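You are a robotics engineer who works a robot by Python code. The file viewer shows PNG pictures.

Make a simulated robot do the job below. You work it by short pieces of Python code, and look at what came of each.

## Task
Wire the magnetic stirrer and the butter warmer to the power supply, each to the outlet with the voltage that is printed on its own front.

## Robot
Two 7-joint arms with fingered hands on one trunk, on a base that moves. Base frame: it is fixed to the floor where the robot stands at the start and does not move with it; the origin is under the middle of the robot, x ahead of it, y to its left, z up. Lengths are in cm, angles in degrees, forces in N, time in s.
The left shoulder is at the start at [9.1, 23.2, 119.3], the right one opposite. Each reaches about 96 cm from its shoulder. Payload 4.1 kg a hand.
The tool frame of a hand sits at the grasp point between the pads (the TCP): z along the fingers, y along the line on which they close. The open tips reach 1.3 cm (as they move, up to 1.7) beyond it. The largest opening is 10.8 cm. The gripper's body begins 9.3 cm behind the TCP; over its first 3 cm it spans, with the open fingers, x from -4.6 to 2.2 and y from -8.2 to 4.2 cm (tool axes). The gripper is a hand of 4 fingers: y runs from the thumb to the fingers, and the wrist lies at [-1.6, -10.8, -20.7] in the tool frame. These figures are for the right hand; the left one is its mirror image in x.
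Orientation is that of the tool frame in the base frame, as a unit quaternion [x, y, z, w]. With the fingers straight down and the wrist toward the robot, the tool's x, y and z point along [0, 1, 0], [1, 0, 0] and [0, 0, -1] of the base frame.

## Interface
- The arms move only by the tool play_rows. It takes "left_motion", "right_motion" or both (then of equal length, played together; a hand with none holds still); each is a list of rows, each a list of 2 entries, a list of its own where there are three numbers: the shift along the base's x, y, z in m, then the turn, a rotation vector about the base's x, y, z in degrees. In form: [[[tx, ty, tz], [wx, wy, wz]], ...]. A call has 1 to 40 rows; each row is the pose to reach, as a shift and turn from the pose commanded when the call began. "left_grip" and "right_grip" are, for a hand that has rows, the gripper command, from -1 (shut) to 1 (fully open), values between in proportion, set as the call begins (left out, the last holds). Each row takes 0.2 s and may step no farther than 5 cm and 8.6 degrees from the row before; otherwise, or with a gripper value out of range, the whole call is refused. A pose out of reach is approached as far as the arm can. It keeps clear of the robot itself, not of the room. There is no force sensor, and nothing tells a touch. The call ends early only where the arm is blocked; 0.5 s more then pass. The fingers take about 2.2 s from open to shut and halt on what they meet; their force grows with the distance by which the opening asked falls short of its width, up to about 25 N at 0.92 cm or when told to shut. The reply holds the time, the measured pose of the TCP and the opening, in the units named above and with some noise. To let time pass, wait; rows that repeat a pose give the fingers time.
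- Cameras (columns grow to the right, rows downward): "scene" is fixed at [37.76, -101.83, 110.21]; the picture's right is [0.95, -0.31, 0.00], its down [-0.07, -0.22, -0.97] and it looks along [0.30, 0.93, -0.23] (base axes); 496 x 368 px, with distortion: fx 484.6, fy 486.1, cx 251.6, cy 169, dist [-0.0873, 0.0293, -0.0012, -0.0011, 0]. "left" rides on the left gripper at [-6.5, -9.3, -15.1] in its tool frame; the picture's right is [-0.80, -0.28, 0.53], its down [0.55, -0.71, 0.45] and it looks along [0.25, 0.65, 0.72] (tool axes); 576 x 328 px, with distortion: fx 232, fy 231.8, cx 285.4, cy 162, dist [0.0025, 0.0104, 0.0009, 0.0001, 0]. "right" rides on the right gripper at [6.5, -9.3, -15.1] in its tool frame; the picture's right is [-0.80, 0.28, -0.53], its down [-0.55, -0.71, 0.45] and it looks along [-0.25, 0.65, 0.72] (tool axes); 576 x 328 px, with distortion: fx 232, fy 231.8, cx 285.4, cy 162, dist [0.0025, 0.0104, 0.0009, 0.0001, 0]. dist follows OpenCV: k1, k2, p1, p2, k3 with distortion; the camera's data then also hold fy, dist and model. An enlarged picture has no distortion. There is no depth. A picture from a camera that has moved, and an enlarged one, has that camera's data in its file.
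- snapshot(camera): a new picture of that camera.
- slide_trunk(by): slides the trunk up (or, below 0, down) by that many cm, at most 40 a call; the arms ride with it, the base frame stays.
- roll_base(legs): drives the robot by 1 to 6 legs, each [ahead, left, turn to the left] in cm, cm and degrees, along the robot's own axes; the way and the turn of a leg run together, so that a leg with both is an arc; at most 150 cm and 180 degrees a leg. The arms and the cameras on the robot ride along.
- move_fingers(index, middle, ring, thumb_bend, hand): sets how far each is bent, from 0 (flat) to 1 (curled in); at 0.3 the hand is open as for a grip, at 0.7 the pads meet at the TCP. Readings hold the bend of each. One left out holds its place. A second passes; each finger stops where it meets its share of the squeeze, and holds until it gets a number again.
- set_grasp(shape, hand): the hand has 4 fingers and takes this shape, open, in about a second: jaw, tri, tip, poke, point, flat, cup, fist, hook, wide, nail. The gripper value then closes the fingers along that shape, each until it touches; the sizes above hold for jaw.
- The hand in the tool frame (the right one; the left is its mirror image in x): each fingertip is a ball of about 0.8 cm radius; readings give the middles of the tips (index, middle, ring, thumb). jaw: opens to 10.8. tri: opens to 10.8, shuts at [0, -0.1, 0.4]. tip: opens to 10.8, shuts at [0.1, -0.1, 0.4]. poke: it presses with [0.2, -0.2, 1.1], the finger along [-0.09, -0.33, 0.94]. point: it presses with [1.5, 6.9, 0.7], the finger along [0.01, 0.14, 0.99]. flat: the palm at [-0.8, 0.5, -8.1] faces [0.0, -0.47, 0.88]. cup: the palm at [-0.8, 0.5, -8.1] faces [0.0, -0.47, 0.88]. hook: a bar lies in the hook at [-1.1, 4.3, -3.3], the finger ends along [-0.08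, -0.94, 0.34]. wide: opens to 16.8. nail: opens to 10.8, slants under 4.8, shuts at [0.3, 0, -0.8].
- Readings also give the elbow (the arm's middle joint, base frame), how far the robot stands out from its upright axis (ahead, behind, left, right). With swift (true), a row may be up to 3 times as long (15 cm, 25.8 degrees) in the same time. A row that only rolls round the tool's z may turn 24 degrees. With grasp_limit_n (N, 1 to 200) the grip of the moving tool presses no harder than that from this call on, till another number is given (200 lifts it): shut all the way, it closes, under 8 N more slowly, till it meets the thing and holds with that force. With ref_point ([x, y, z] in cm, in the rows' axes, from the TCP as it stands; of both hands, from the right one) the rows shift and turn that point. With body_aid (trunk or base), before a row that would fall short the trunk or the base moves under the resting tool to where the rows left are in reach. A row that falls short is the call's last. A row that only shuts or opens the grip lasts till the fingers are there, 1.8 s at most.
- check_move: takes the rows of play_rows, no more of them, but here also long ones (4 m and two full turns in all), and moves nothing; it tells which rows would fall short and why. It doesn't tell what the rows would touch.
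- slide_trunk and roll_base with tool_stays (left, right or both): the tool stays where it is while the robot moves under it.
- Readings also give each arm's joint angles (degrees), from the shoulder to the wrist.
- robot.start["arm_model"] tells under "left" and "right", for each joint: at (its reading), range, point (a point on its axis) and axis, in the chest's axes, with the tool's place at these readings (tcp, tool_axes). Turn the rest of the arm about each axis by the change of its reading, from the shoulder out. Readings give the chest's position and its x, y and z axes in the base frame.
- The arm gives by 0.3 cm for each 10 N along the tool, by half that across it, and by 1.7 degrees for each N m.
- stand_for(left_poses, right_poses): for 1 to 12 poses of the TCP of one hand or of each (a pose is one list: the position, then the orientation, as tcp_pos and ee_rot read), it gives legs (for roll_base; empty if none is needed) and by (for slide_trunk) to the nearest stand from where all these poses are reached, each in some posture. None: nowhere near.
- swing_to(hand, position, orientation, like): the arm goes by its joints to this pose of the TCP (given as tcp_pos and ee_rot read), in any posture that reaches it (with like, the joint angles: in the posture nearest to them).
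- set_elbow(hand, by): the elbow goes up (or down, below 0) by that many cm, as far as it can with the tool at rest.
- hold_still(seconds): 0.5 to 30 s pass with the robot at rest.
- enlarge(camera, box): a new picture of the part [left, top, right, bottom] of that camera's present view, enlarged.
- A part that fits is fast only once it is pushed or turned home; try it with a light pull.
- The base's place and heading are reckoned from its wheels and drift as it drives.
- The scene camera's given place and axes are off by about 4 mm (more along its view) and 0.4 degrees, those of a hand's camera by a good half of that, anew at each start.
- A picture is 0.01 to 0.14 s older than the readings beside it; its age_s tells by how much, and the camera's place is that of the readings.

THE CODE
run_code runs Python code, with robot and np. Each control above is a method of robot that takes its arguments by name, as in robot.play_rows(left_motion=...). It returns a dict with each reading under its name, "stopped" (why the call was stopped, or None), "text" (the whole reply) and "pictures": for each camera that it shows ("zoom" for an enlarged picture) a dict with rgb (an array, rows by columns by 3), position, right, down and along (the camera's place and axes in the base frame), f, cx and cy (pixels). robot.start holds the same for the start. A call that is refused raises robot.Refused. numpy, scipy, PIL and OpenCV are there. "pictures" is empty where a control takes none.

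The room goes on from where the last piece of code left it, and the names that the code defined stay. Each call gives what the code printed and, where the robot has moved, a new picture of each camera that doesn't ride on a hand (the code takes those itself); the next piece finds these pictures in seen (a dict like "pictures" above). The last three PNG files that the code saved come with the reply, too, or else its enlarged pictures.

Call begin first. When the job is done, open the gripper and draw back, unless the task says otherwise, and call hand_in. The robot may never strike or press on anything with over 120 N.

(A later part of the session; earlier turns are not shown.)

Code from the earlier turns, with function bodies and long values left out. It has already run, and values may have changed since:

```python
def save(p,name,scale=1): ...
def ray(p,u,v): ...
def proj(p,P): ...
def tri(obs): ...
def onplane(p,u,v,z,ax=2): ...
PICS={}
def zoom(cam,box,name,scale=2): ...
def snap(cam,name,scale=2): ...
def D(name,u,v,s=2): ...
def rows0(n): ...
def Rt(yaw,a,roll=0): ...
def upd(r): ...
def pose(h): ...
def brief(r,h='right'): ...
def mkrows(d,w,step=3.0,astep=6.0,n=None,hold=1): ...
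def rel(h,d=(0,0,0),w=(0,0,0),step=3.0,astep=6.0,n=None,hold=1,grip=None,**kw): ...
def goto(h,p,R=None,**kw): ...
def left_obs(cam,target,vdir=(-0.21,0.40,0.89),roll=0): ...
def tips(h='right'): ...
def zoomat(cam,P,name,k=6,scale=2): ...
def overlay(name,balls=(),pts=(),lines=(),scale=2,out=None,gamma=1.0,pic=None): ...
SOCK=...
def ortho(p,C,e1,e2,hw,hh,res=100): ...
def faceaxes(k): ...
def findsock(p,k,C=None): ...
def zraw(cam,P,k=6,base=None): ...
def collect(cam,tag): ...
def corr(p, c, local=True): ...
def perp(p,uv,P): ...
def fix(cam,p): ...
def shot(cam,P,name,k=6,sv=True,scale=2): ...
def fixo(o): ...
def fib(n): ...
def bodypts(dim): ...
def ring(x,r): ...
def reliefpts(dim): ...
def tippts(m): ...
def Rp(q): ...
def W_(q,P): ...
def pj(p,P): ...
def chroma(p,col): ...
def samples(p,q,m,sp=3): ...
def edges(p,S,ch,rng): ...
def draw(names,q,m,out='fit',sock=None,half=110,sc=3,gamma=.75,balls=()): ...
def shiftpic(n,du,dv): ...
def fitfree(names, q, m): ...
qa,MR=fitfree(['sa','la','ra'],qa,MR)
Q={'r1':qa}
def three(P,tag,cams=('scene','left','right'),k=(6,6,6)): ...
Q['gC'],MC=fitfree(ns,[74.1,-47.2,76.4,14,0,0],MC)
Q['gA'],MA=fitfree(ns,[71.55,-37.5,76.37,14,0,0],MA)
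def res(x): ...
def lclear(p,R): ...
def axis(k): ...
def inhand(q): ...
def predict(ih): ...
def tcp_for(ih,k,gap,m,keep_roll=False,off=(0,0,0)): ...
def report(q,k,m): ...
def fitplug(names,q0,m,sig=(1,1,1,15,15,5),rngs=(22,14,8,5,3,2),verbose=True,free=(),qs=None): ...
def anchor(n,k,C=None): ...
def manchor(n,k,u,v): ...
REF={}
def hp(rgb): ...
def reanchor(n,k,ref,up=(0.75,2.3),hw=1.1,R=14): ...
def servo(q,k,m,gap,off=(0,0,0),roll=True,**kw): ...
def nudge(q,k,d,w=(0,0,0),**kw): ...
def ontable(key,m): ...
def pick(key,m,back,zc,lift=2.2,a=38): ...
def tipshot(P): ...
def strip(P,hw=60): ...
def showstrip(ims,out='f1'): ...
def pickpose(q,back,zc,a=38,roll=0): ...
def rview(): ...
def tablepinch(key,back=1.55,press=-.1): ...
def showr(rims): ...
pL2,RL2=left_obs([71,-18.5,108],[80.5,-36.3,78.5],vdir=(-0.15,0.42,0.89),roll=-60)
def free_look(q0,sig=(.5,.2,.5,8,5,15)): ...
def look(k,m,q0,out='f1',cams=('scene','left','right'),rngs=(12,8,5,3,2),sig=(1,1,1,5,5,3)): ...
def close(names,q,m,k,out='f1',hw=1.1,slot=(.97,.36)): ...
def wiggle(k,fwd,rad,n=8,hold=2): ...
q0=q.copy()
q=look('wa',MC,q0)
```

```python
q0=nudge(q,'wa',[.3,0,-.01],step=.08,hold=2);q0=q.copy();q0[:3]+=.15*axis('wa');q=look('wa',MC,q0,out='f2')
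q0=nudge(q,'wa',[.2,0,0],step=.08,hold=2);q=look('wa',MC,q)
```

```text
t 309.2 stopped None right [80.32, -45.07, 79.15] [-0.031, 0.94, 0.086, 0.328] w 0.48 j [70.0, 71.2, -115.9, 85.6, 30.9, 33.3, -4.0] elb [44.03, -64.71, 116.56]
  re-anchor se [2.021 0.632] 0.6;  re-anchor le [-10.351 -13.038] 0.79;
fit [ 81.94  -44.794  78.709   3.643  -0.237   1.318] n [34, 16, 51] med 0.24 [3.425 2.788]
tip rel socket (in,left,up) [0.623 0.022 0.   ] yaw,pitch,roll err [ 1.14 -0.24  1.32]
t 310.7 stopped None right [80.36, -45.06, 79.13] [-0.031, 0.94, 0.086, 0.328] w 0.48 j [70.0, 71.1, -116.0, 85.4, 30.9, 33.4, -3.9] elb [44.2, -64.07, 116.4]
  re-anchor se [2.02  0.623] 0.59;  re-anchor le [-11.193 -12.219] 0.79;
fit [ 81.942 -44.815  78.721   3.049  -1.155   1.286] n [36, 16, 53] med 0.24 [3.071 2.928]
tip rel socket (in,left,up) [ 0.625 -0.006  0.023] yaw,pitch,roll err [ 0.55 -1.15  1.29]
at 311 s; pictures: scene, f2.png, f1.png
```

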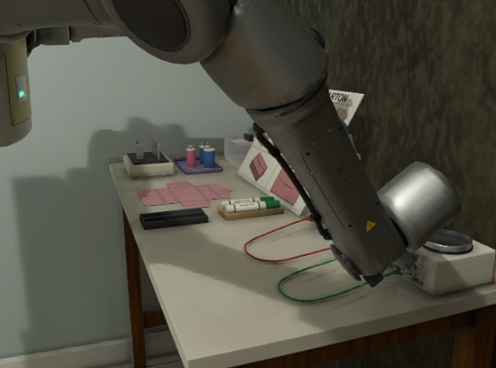

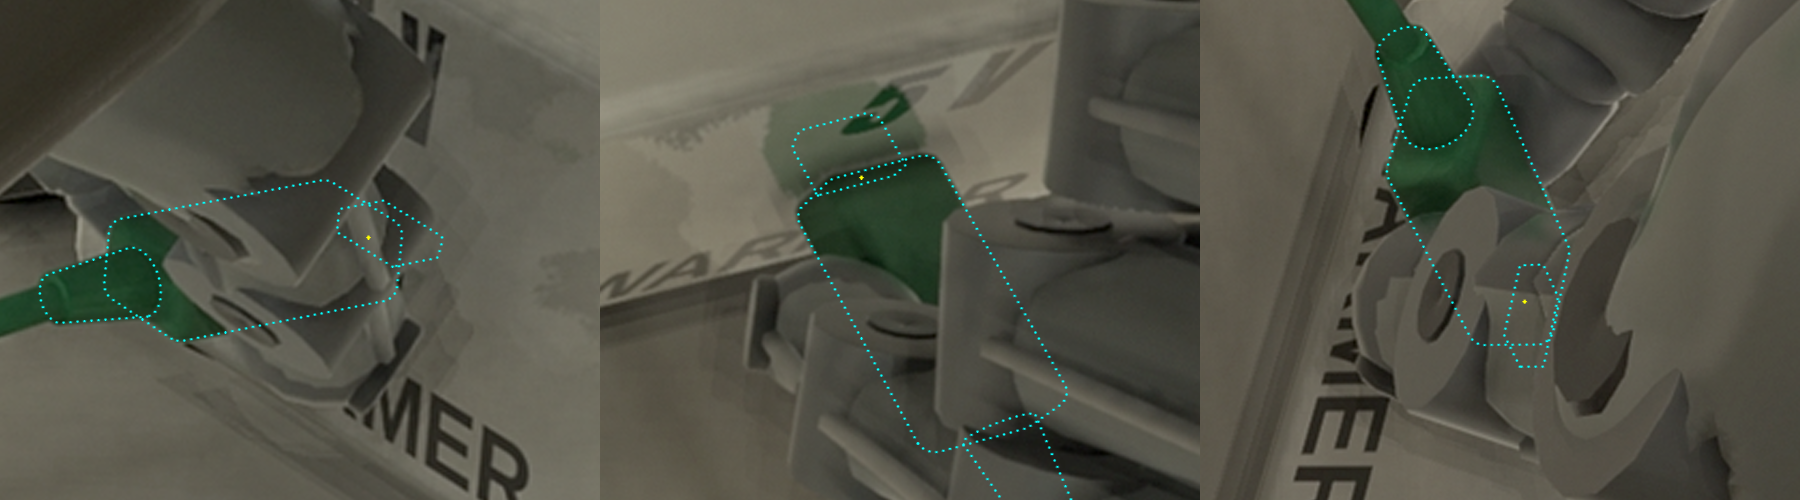

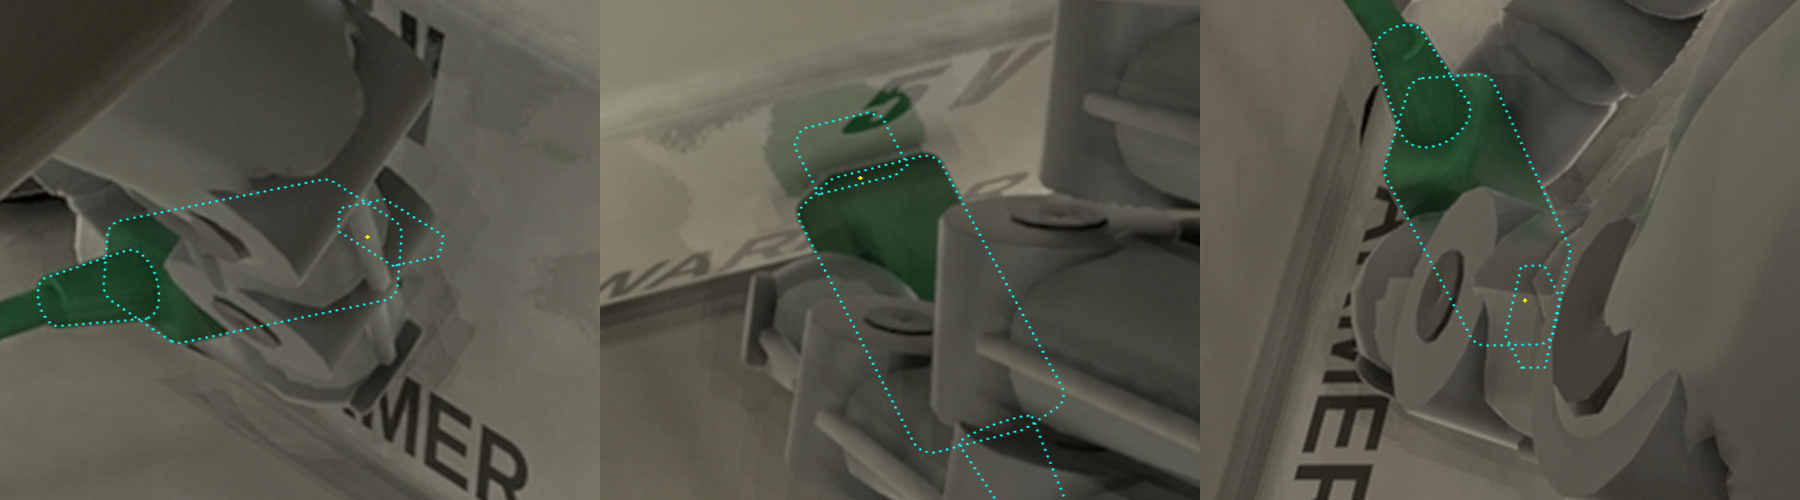

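```python
nudge(q,'wa',[-1.05,.08,.08],step=.2);q=look('wa',MC,q,out='f2',rngs=(8,5,3,2))
nudge(q,'wa',[.6,0,0],step=.2,hold=1);nudge(q,'wa',[-.3,0,0],step=.2,hold=1)
r=rel('right',n=1,hold=4,grip=-0.55);brief(r);print(r['right_fingertips'])
r=rel('right',(-1.5,0,3.5),step=.6);r=rel('right',(-6,-1,6),(-10,0,0),step=2);brief(r)
q=look('wa',MC,q,cams=('scene','left'),rngs=(8,5,3,2));Q['gC']=q
```

```text
t 313.0 stopped None right [80.27, -45.06, 79.2] [-0.029, 0.939, 0.084, 0.331] w 0.47 j [69.5, 72.1, -114.9, 87.1, 30.9, 32.1, -4.8] elb [43.46, -64.7, 116.49]
  re-anchor se [1.952 0.627] 0.58;  re-anchor le [  2.729 -10.008] 0.8;
fit [ 81.95  -44.792  78.713   2.962  -0.652   1.07 ] n [34, 22, 49] med 0.21 [1.755 0.891]
tip rel socket (in,left,up) [0.633 0.015 0.008] yaw,pitch,roll err [ 0.46 -0.65  1.07]
t 314.5 stopped None right [80.27, -45.1, 79.16] [-0.029, 0.94, 0.085, 0.329] w 0.54 j [69.7, 71.5, -115.4, 86.1, 30.7, 32.8, -4.0] elb [43.85, -64.48, 116.68]
t 315.6 stopped None right [80.23, -45.11, 79.16] [-0.03, 0.94, 0.084, 0.329] w 0.5 j [69.6, 71.8, -115.2, 86.4, 30.6, 32.6, -4.3] elb [43.75, -64.5, 116.34]
t 317.8 stopped None right [80.3, -45.19, 79.13] [-0.029, 0.94, 0.084, 0.33] w 2.66 j [69.5, 71.8, -115.1, 86.4, 30.7, 32.6, -4.3] elb [43.75, -64.5, 116.34]
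[[-0.01, 2.04, 0.34], [-0.89, -0.43, -5.05], [-2.69, -0.83, -5.94], [-0.06, -2.12, 0.33]]
t 321.3 stopped None right [72.73, -46.15, 88.41] [-0.06, 0.943, 0.003, 0.328] w 2.66 j [87.7, 88.2, -126.4, 108.6, 12.7, 19.2, 8.4] elb [36.2, -68.02, 125.72]
  re-anchor se [1.958 0.605] 0.87;  re-anchor le [ 2.271 -8.948] 0.94;
fit [ 81.95  -44.809  78.725   2.97   -0.676   1.987] n [102, 130] med 0.32 []
tip rel socket (in,left,up) [ 0.632 -0.002  0.021] yaw,pitch,roll err [ 0.47 -0.68  1.99]
at 321 s; pictures: scene, f2.png, f1.png
```

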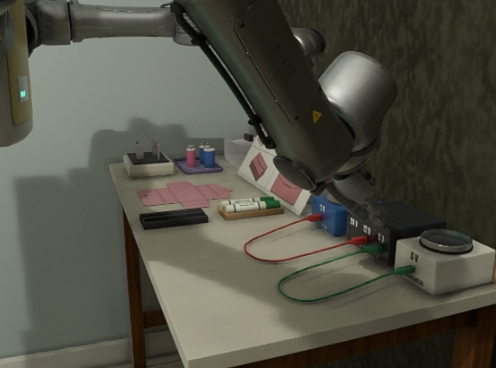

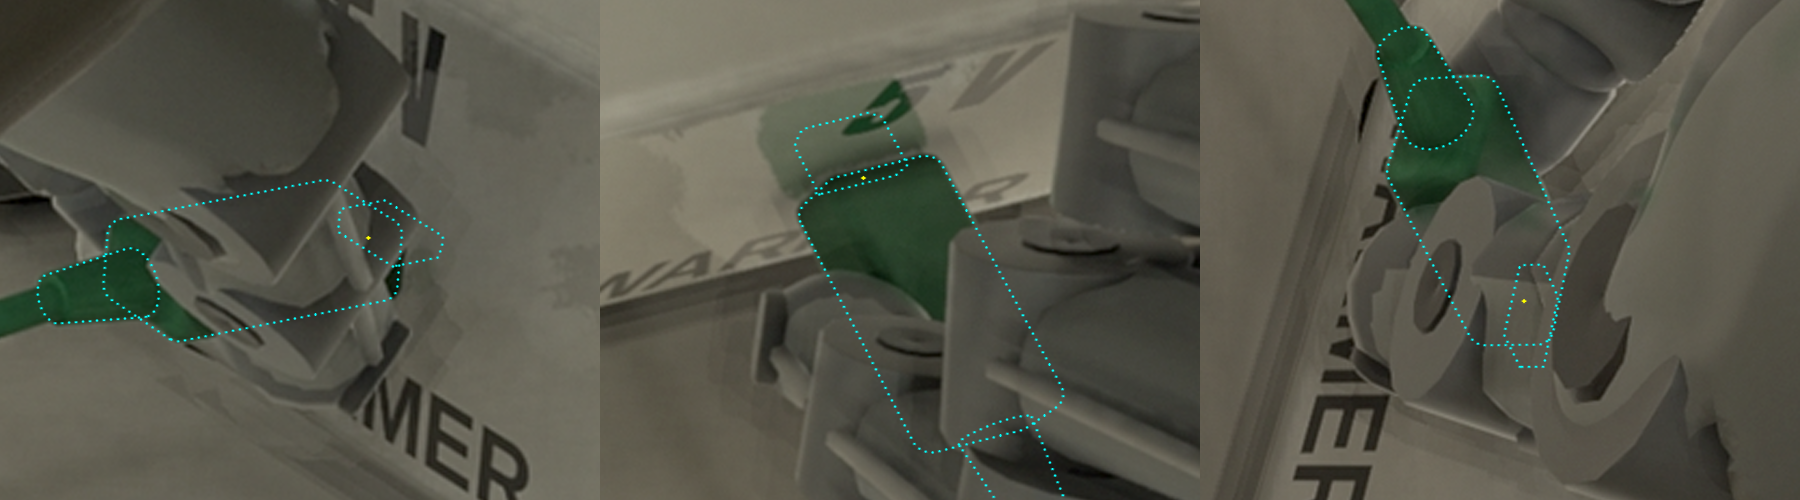

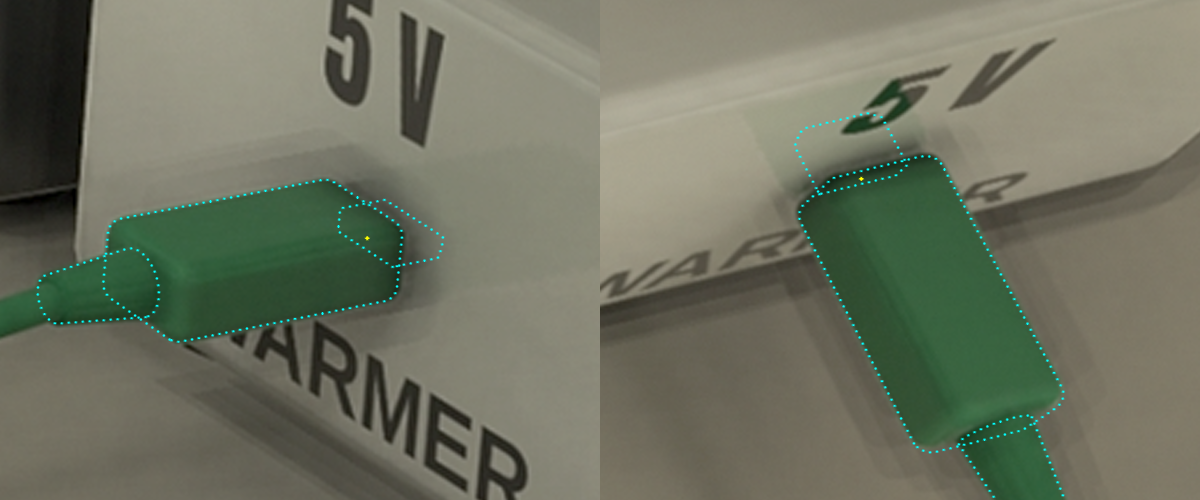

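```python
r=goto('right',[62,-48,99],Rt(0,25));brief(r)
r=goto('left',pL2+[-2,0,2],RL2,hold=3)
r=upd(robot.hold_still(seconds=4))
ims=[]
for key,k,m in [('r1','st',MR),('r2','ps12',MR),('gA','ps5',MA),('gC','wa',MC)]:
    PICS['se']=fix('scene',zraw('scene',SOCK[k]+[-.5,0,.5],6));reanchor('se',k,REF[k]['s'])
    qq,_=fitplug(['se'],Q[key],m,sig=(1,.01,.3,1,2,1),rngs=(6,4,2),verbose=False);print(key,end=' ');report(qq,k,m)
shot('left',[79,-31,78.7],'lfin',2)
r=rel('left',(-14,14,12),step=3);upd(robot.set_grasp(shape='jaw',hand='left'))
r=rel('right',(-4,-4,6),step=3);upd(robot.set_grasp(shape='jaw',hand='right'))
r=upd(robot.hold_still(seconds=2));print(r['text'])
zoom('scene',[270,180,496,320],'sfin')
```

```text
t 323.3 stopped None right [61.99, -47.86, 99.14] [0.002, 0.977, 0.001, 0.215] w 2.66 j [107.3, 106.8, -129.0, 113.8, -34.0, 38.3, 68.6] elb [24.28, -69.92, 128.86]
  re-anchor se [ 0.127 -0.64 ] 0.98;r1 tip rel socket (in,left,up) [ 0.939 -0.001  0.021] yaw,pitch,roll err [-0.15 -1.14 -2.04]
  re-anchor se [ 1.139 -0.121] 0.98;r2 tip rel socket (in,left,up) [0.971 0.015 0.006] yaw,pitch,roll err [-1.06 -0.65 -3.43]
  re-anchor se [ 1.347 -0.038] 0.93;gA tip rel socket (in,left,up) [0.899 0.02  0.001] yaw,pitch,roll err [0.14 0.53 0.17]
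  re-anchor se [1.758 0.163] 0.99;gC tip rel socket (in,left,up) [ 0.638 -0.001  0.018] yaw,pitch,roll err [ 0.55 -0.58  2.11]
time_s: 336.3
left_tcp_pos: [59.65, -4.66, 103.68]
left_ee_rot: [0.617, 0.744, -0.247, 0.076]
left_width: 10.55
left_shape: jaw
left_bend: [0.31, 0.3, 0.3, 0.31]
left_fingertips: [[-0.75, 5.83, 0.42], [1.04, 6.24, 0.37], [2.78, 6.24, -0.01], [0.68, -6.1, 0.25]]
left_joint angles: [96.9, 65.9, -79.8, 125.2, -97.5, 61.2, -75.6]
left_elbow: [49.06, 37.68, 129.76]
right_tcp_pos: [58.11, -51.98, 105.28]
right_ee_rot: [0.002, 0.976, 0.001, 0.216]
right_width: 10.39
right_shape: jaw
right_bend: [0.31, 0.3, 0.3, 0.33]
right_fingertips: [[0.75, 5.83, 0.48], [-1.03, 6.08, 0.38], [-2.81, 6.15, -0.07], [-0.75, -6.18, 0.2]]
right_joint angles: [106.2, 117.0, -117.4, 112.3, -38.5, 53.5, 73.6]
right_elbow: [17.82, -70.48, 127.48]
trunk travel left (down, up): [-66.7, 27.3]
robot x, y, heading: [12.02, -9.82, 0.0]
stands out: [56.1, 28.9, 54.8, 67.6]
chest position: [12.51, -10.21, 115.98]
chest axes: [[1.0, -0.0008, -0.0029], [0.0008, 1.0, 0.0012], [0.0029, -0.0012, 1.0]]
at 336 s; pictures: scene, lfin.png, sfin.png
```

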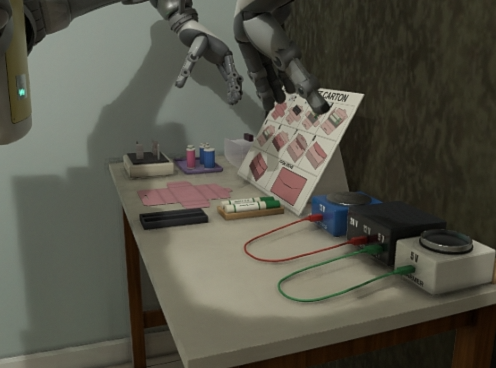

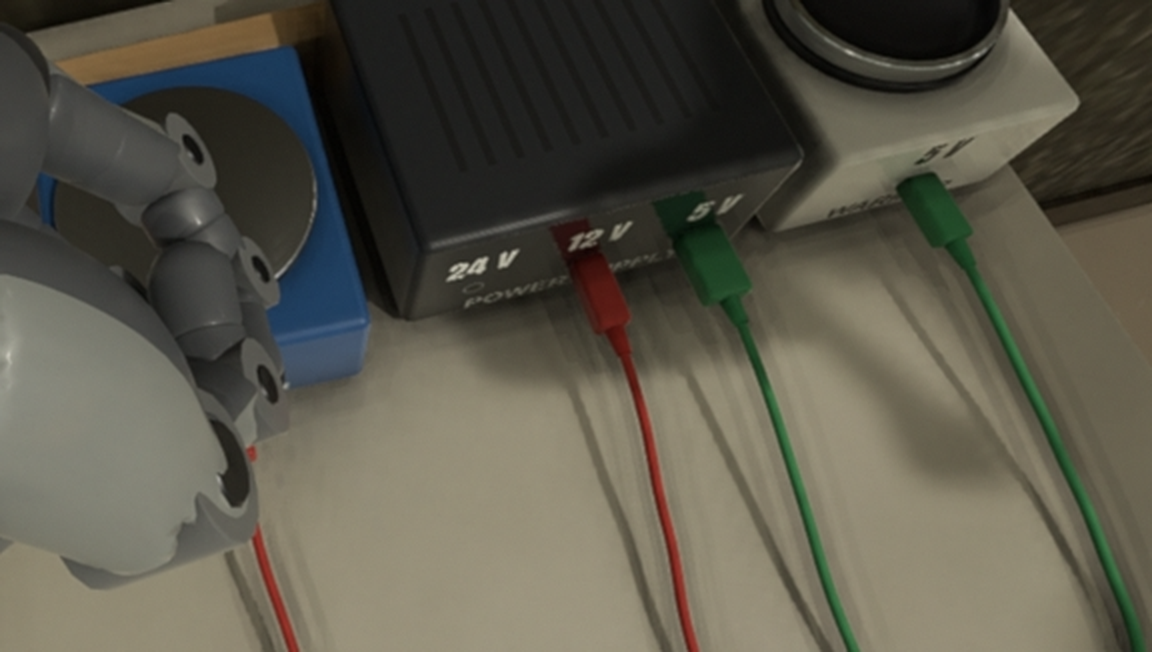

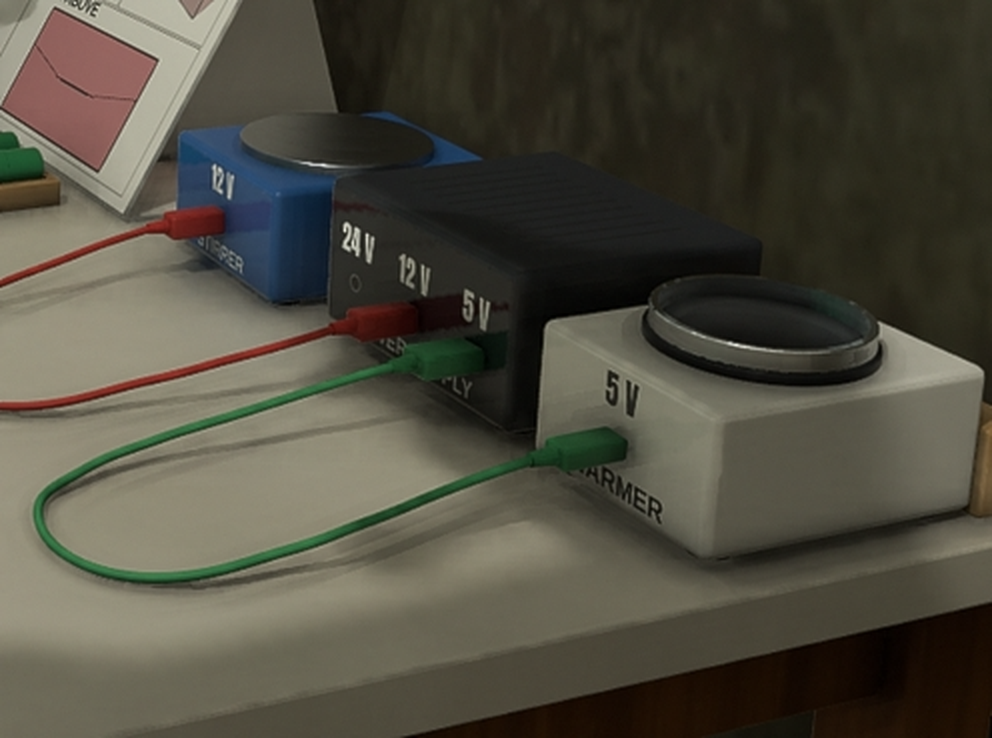

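Request:
hand_in()

```text
Handed in.
```

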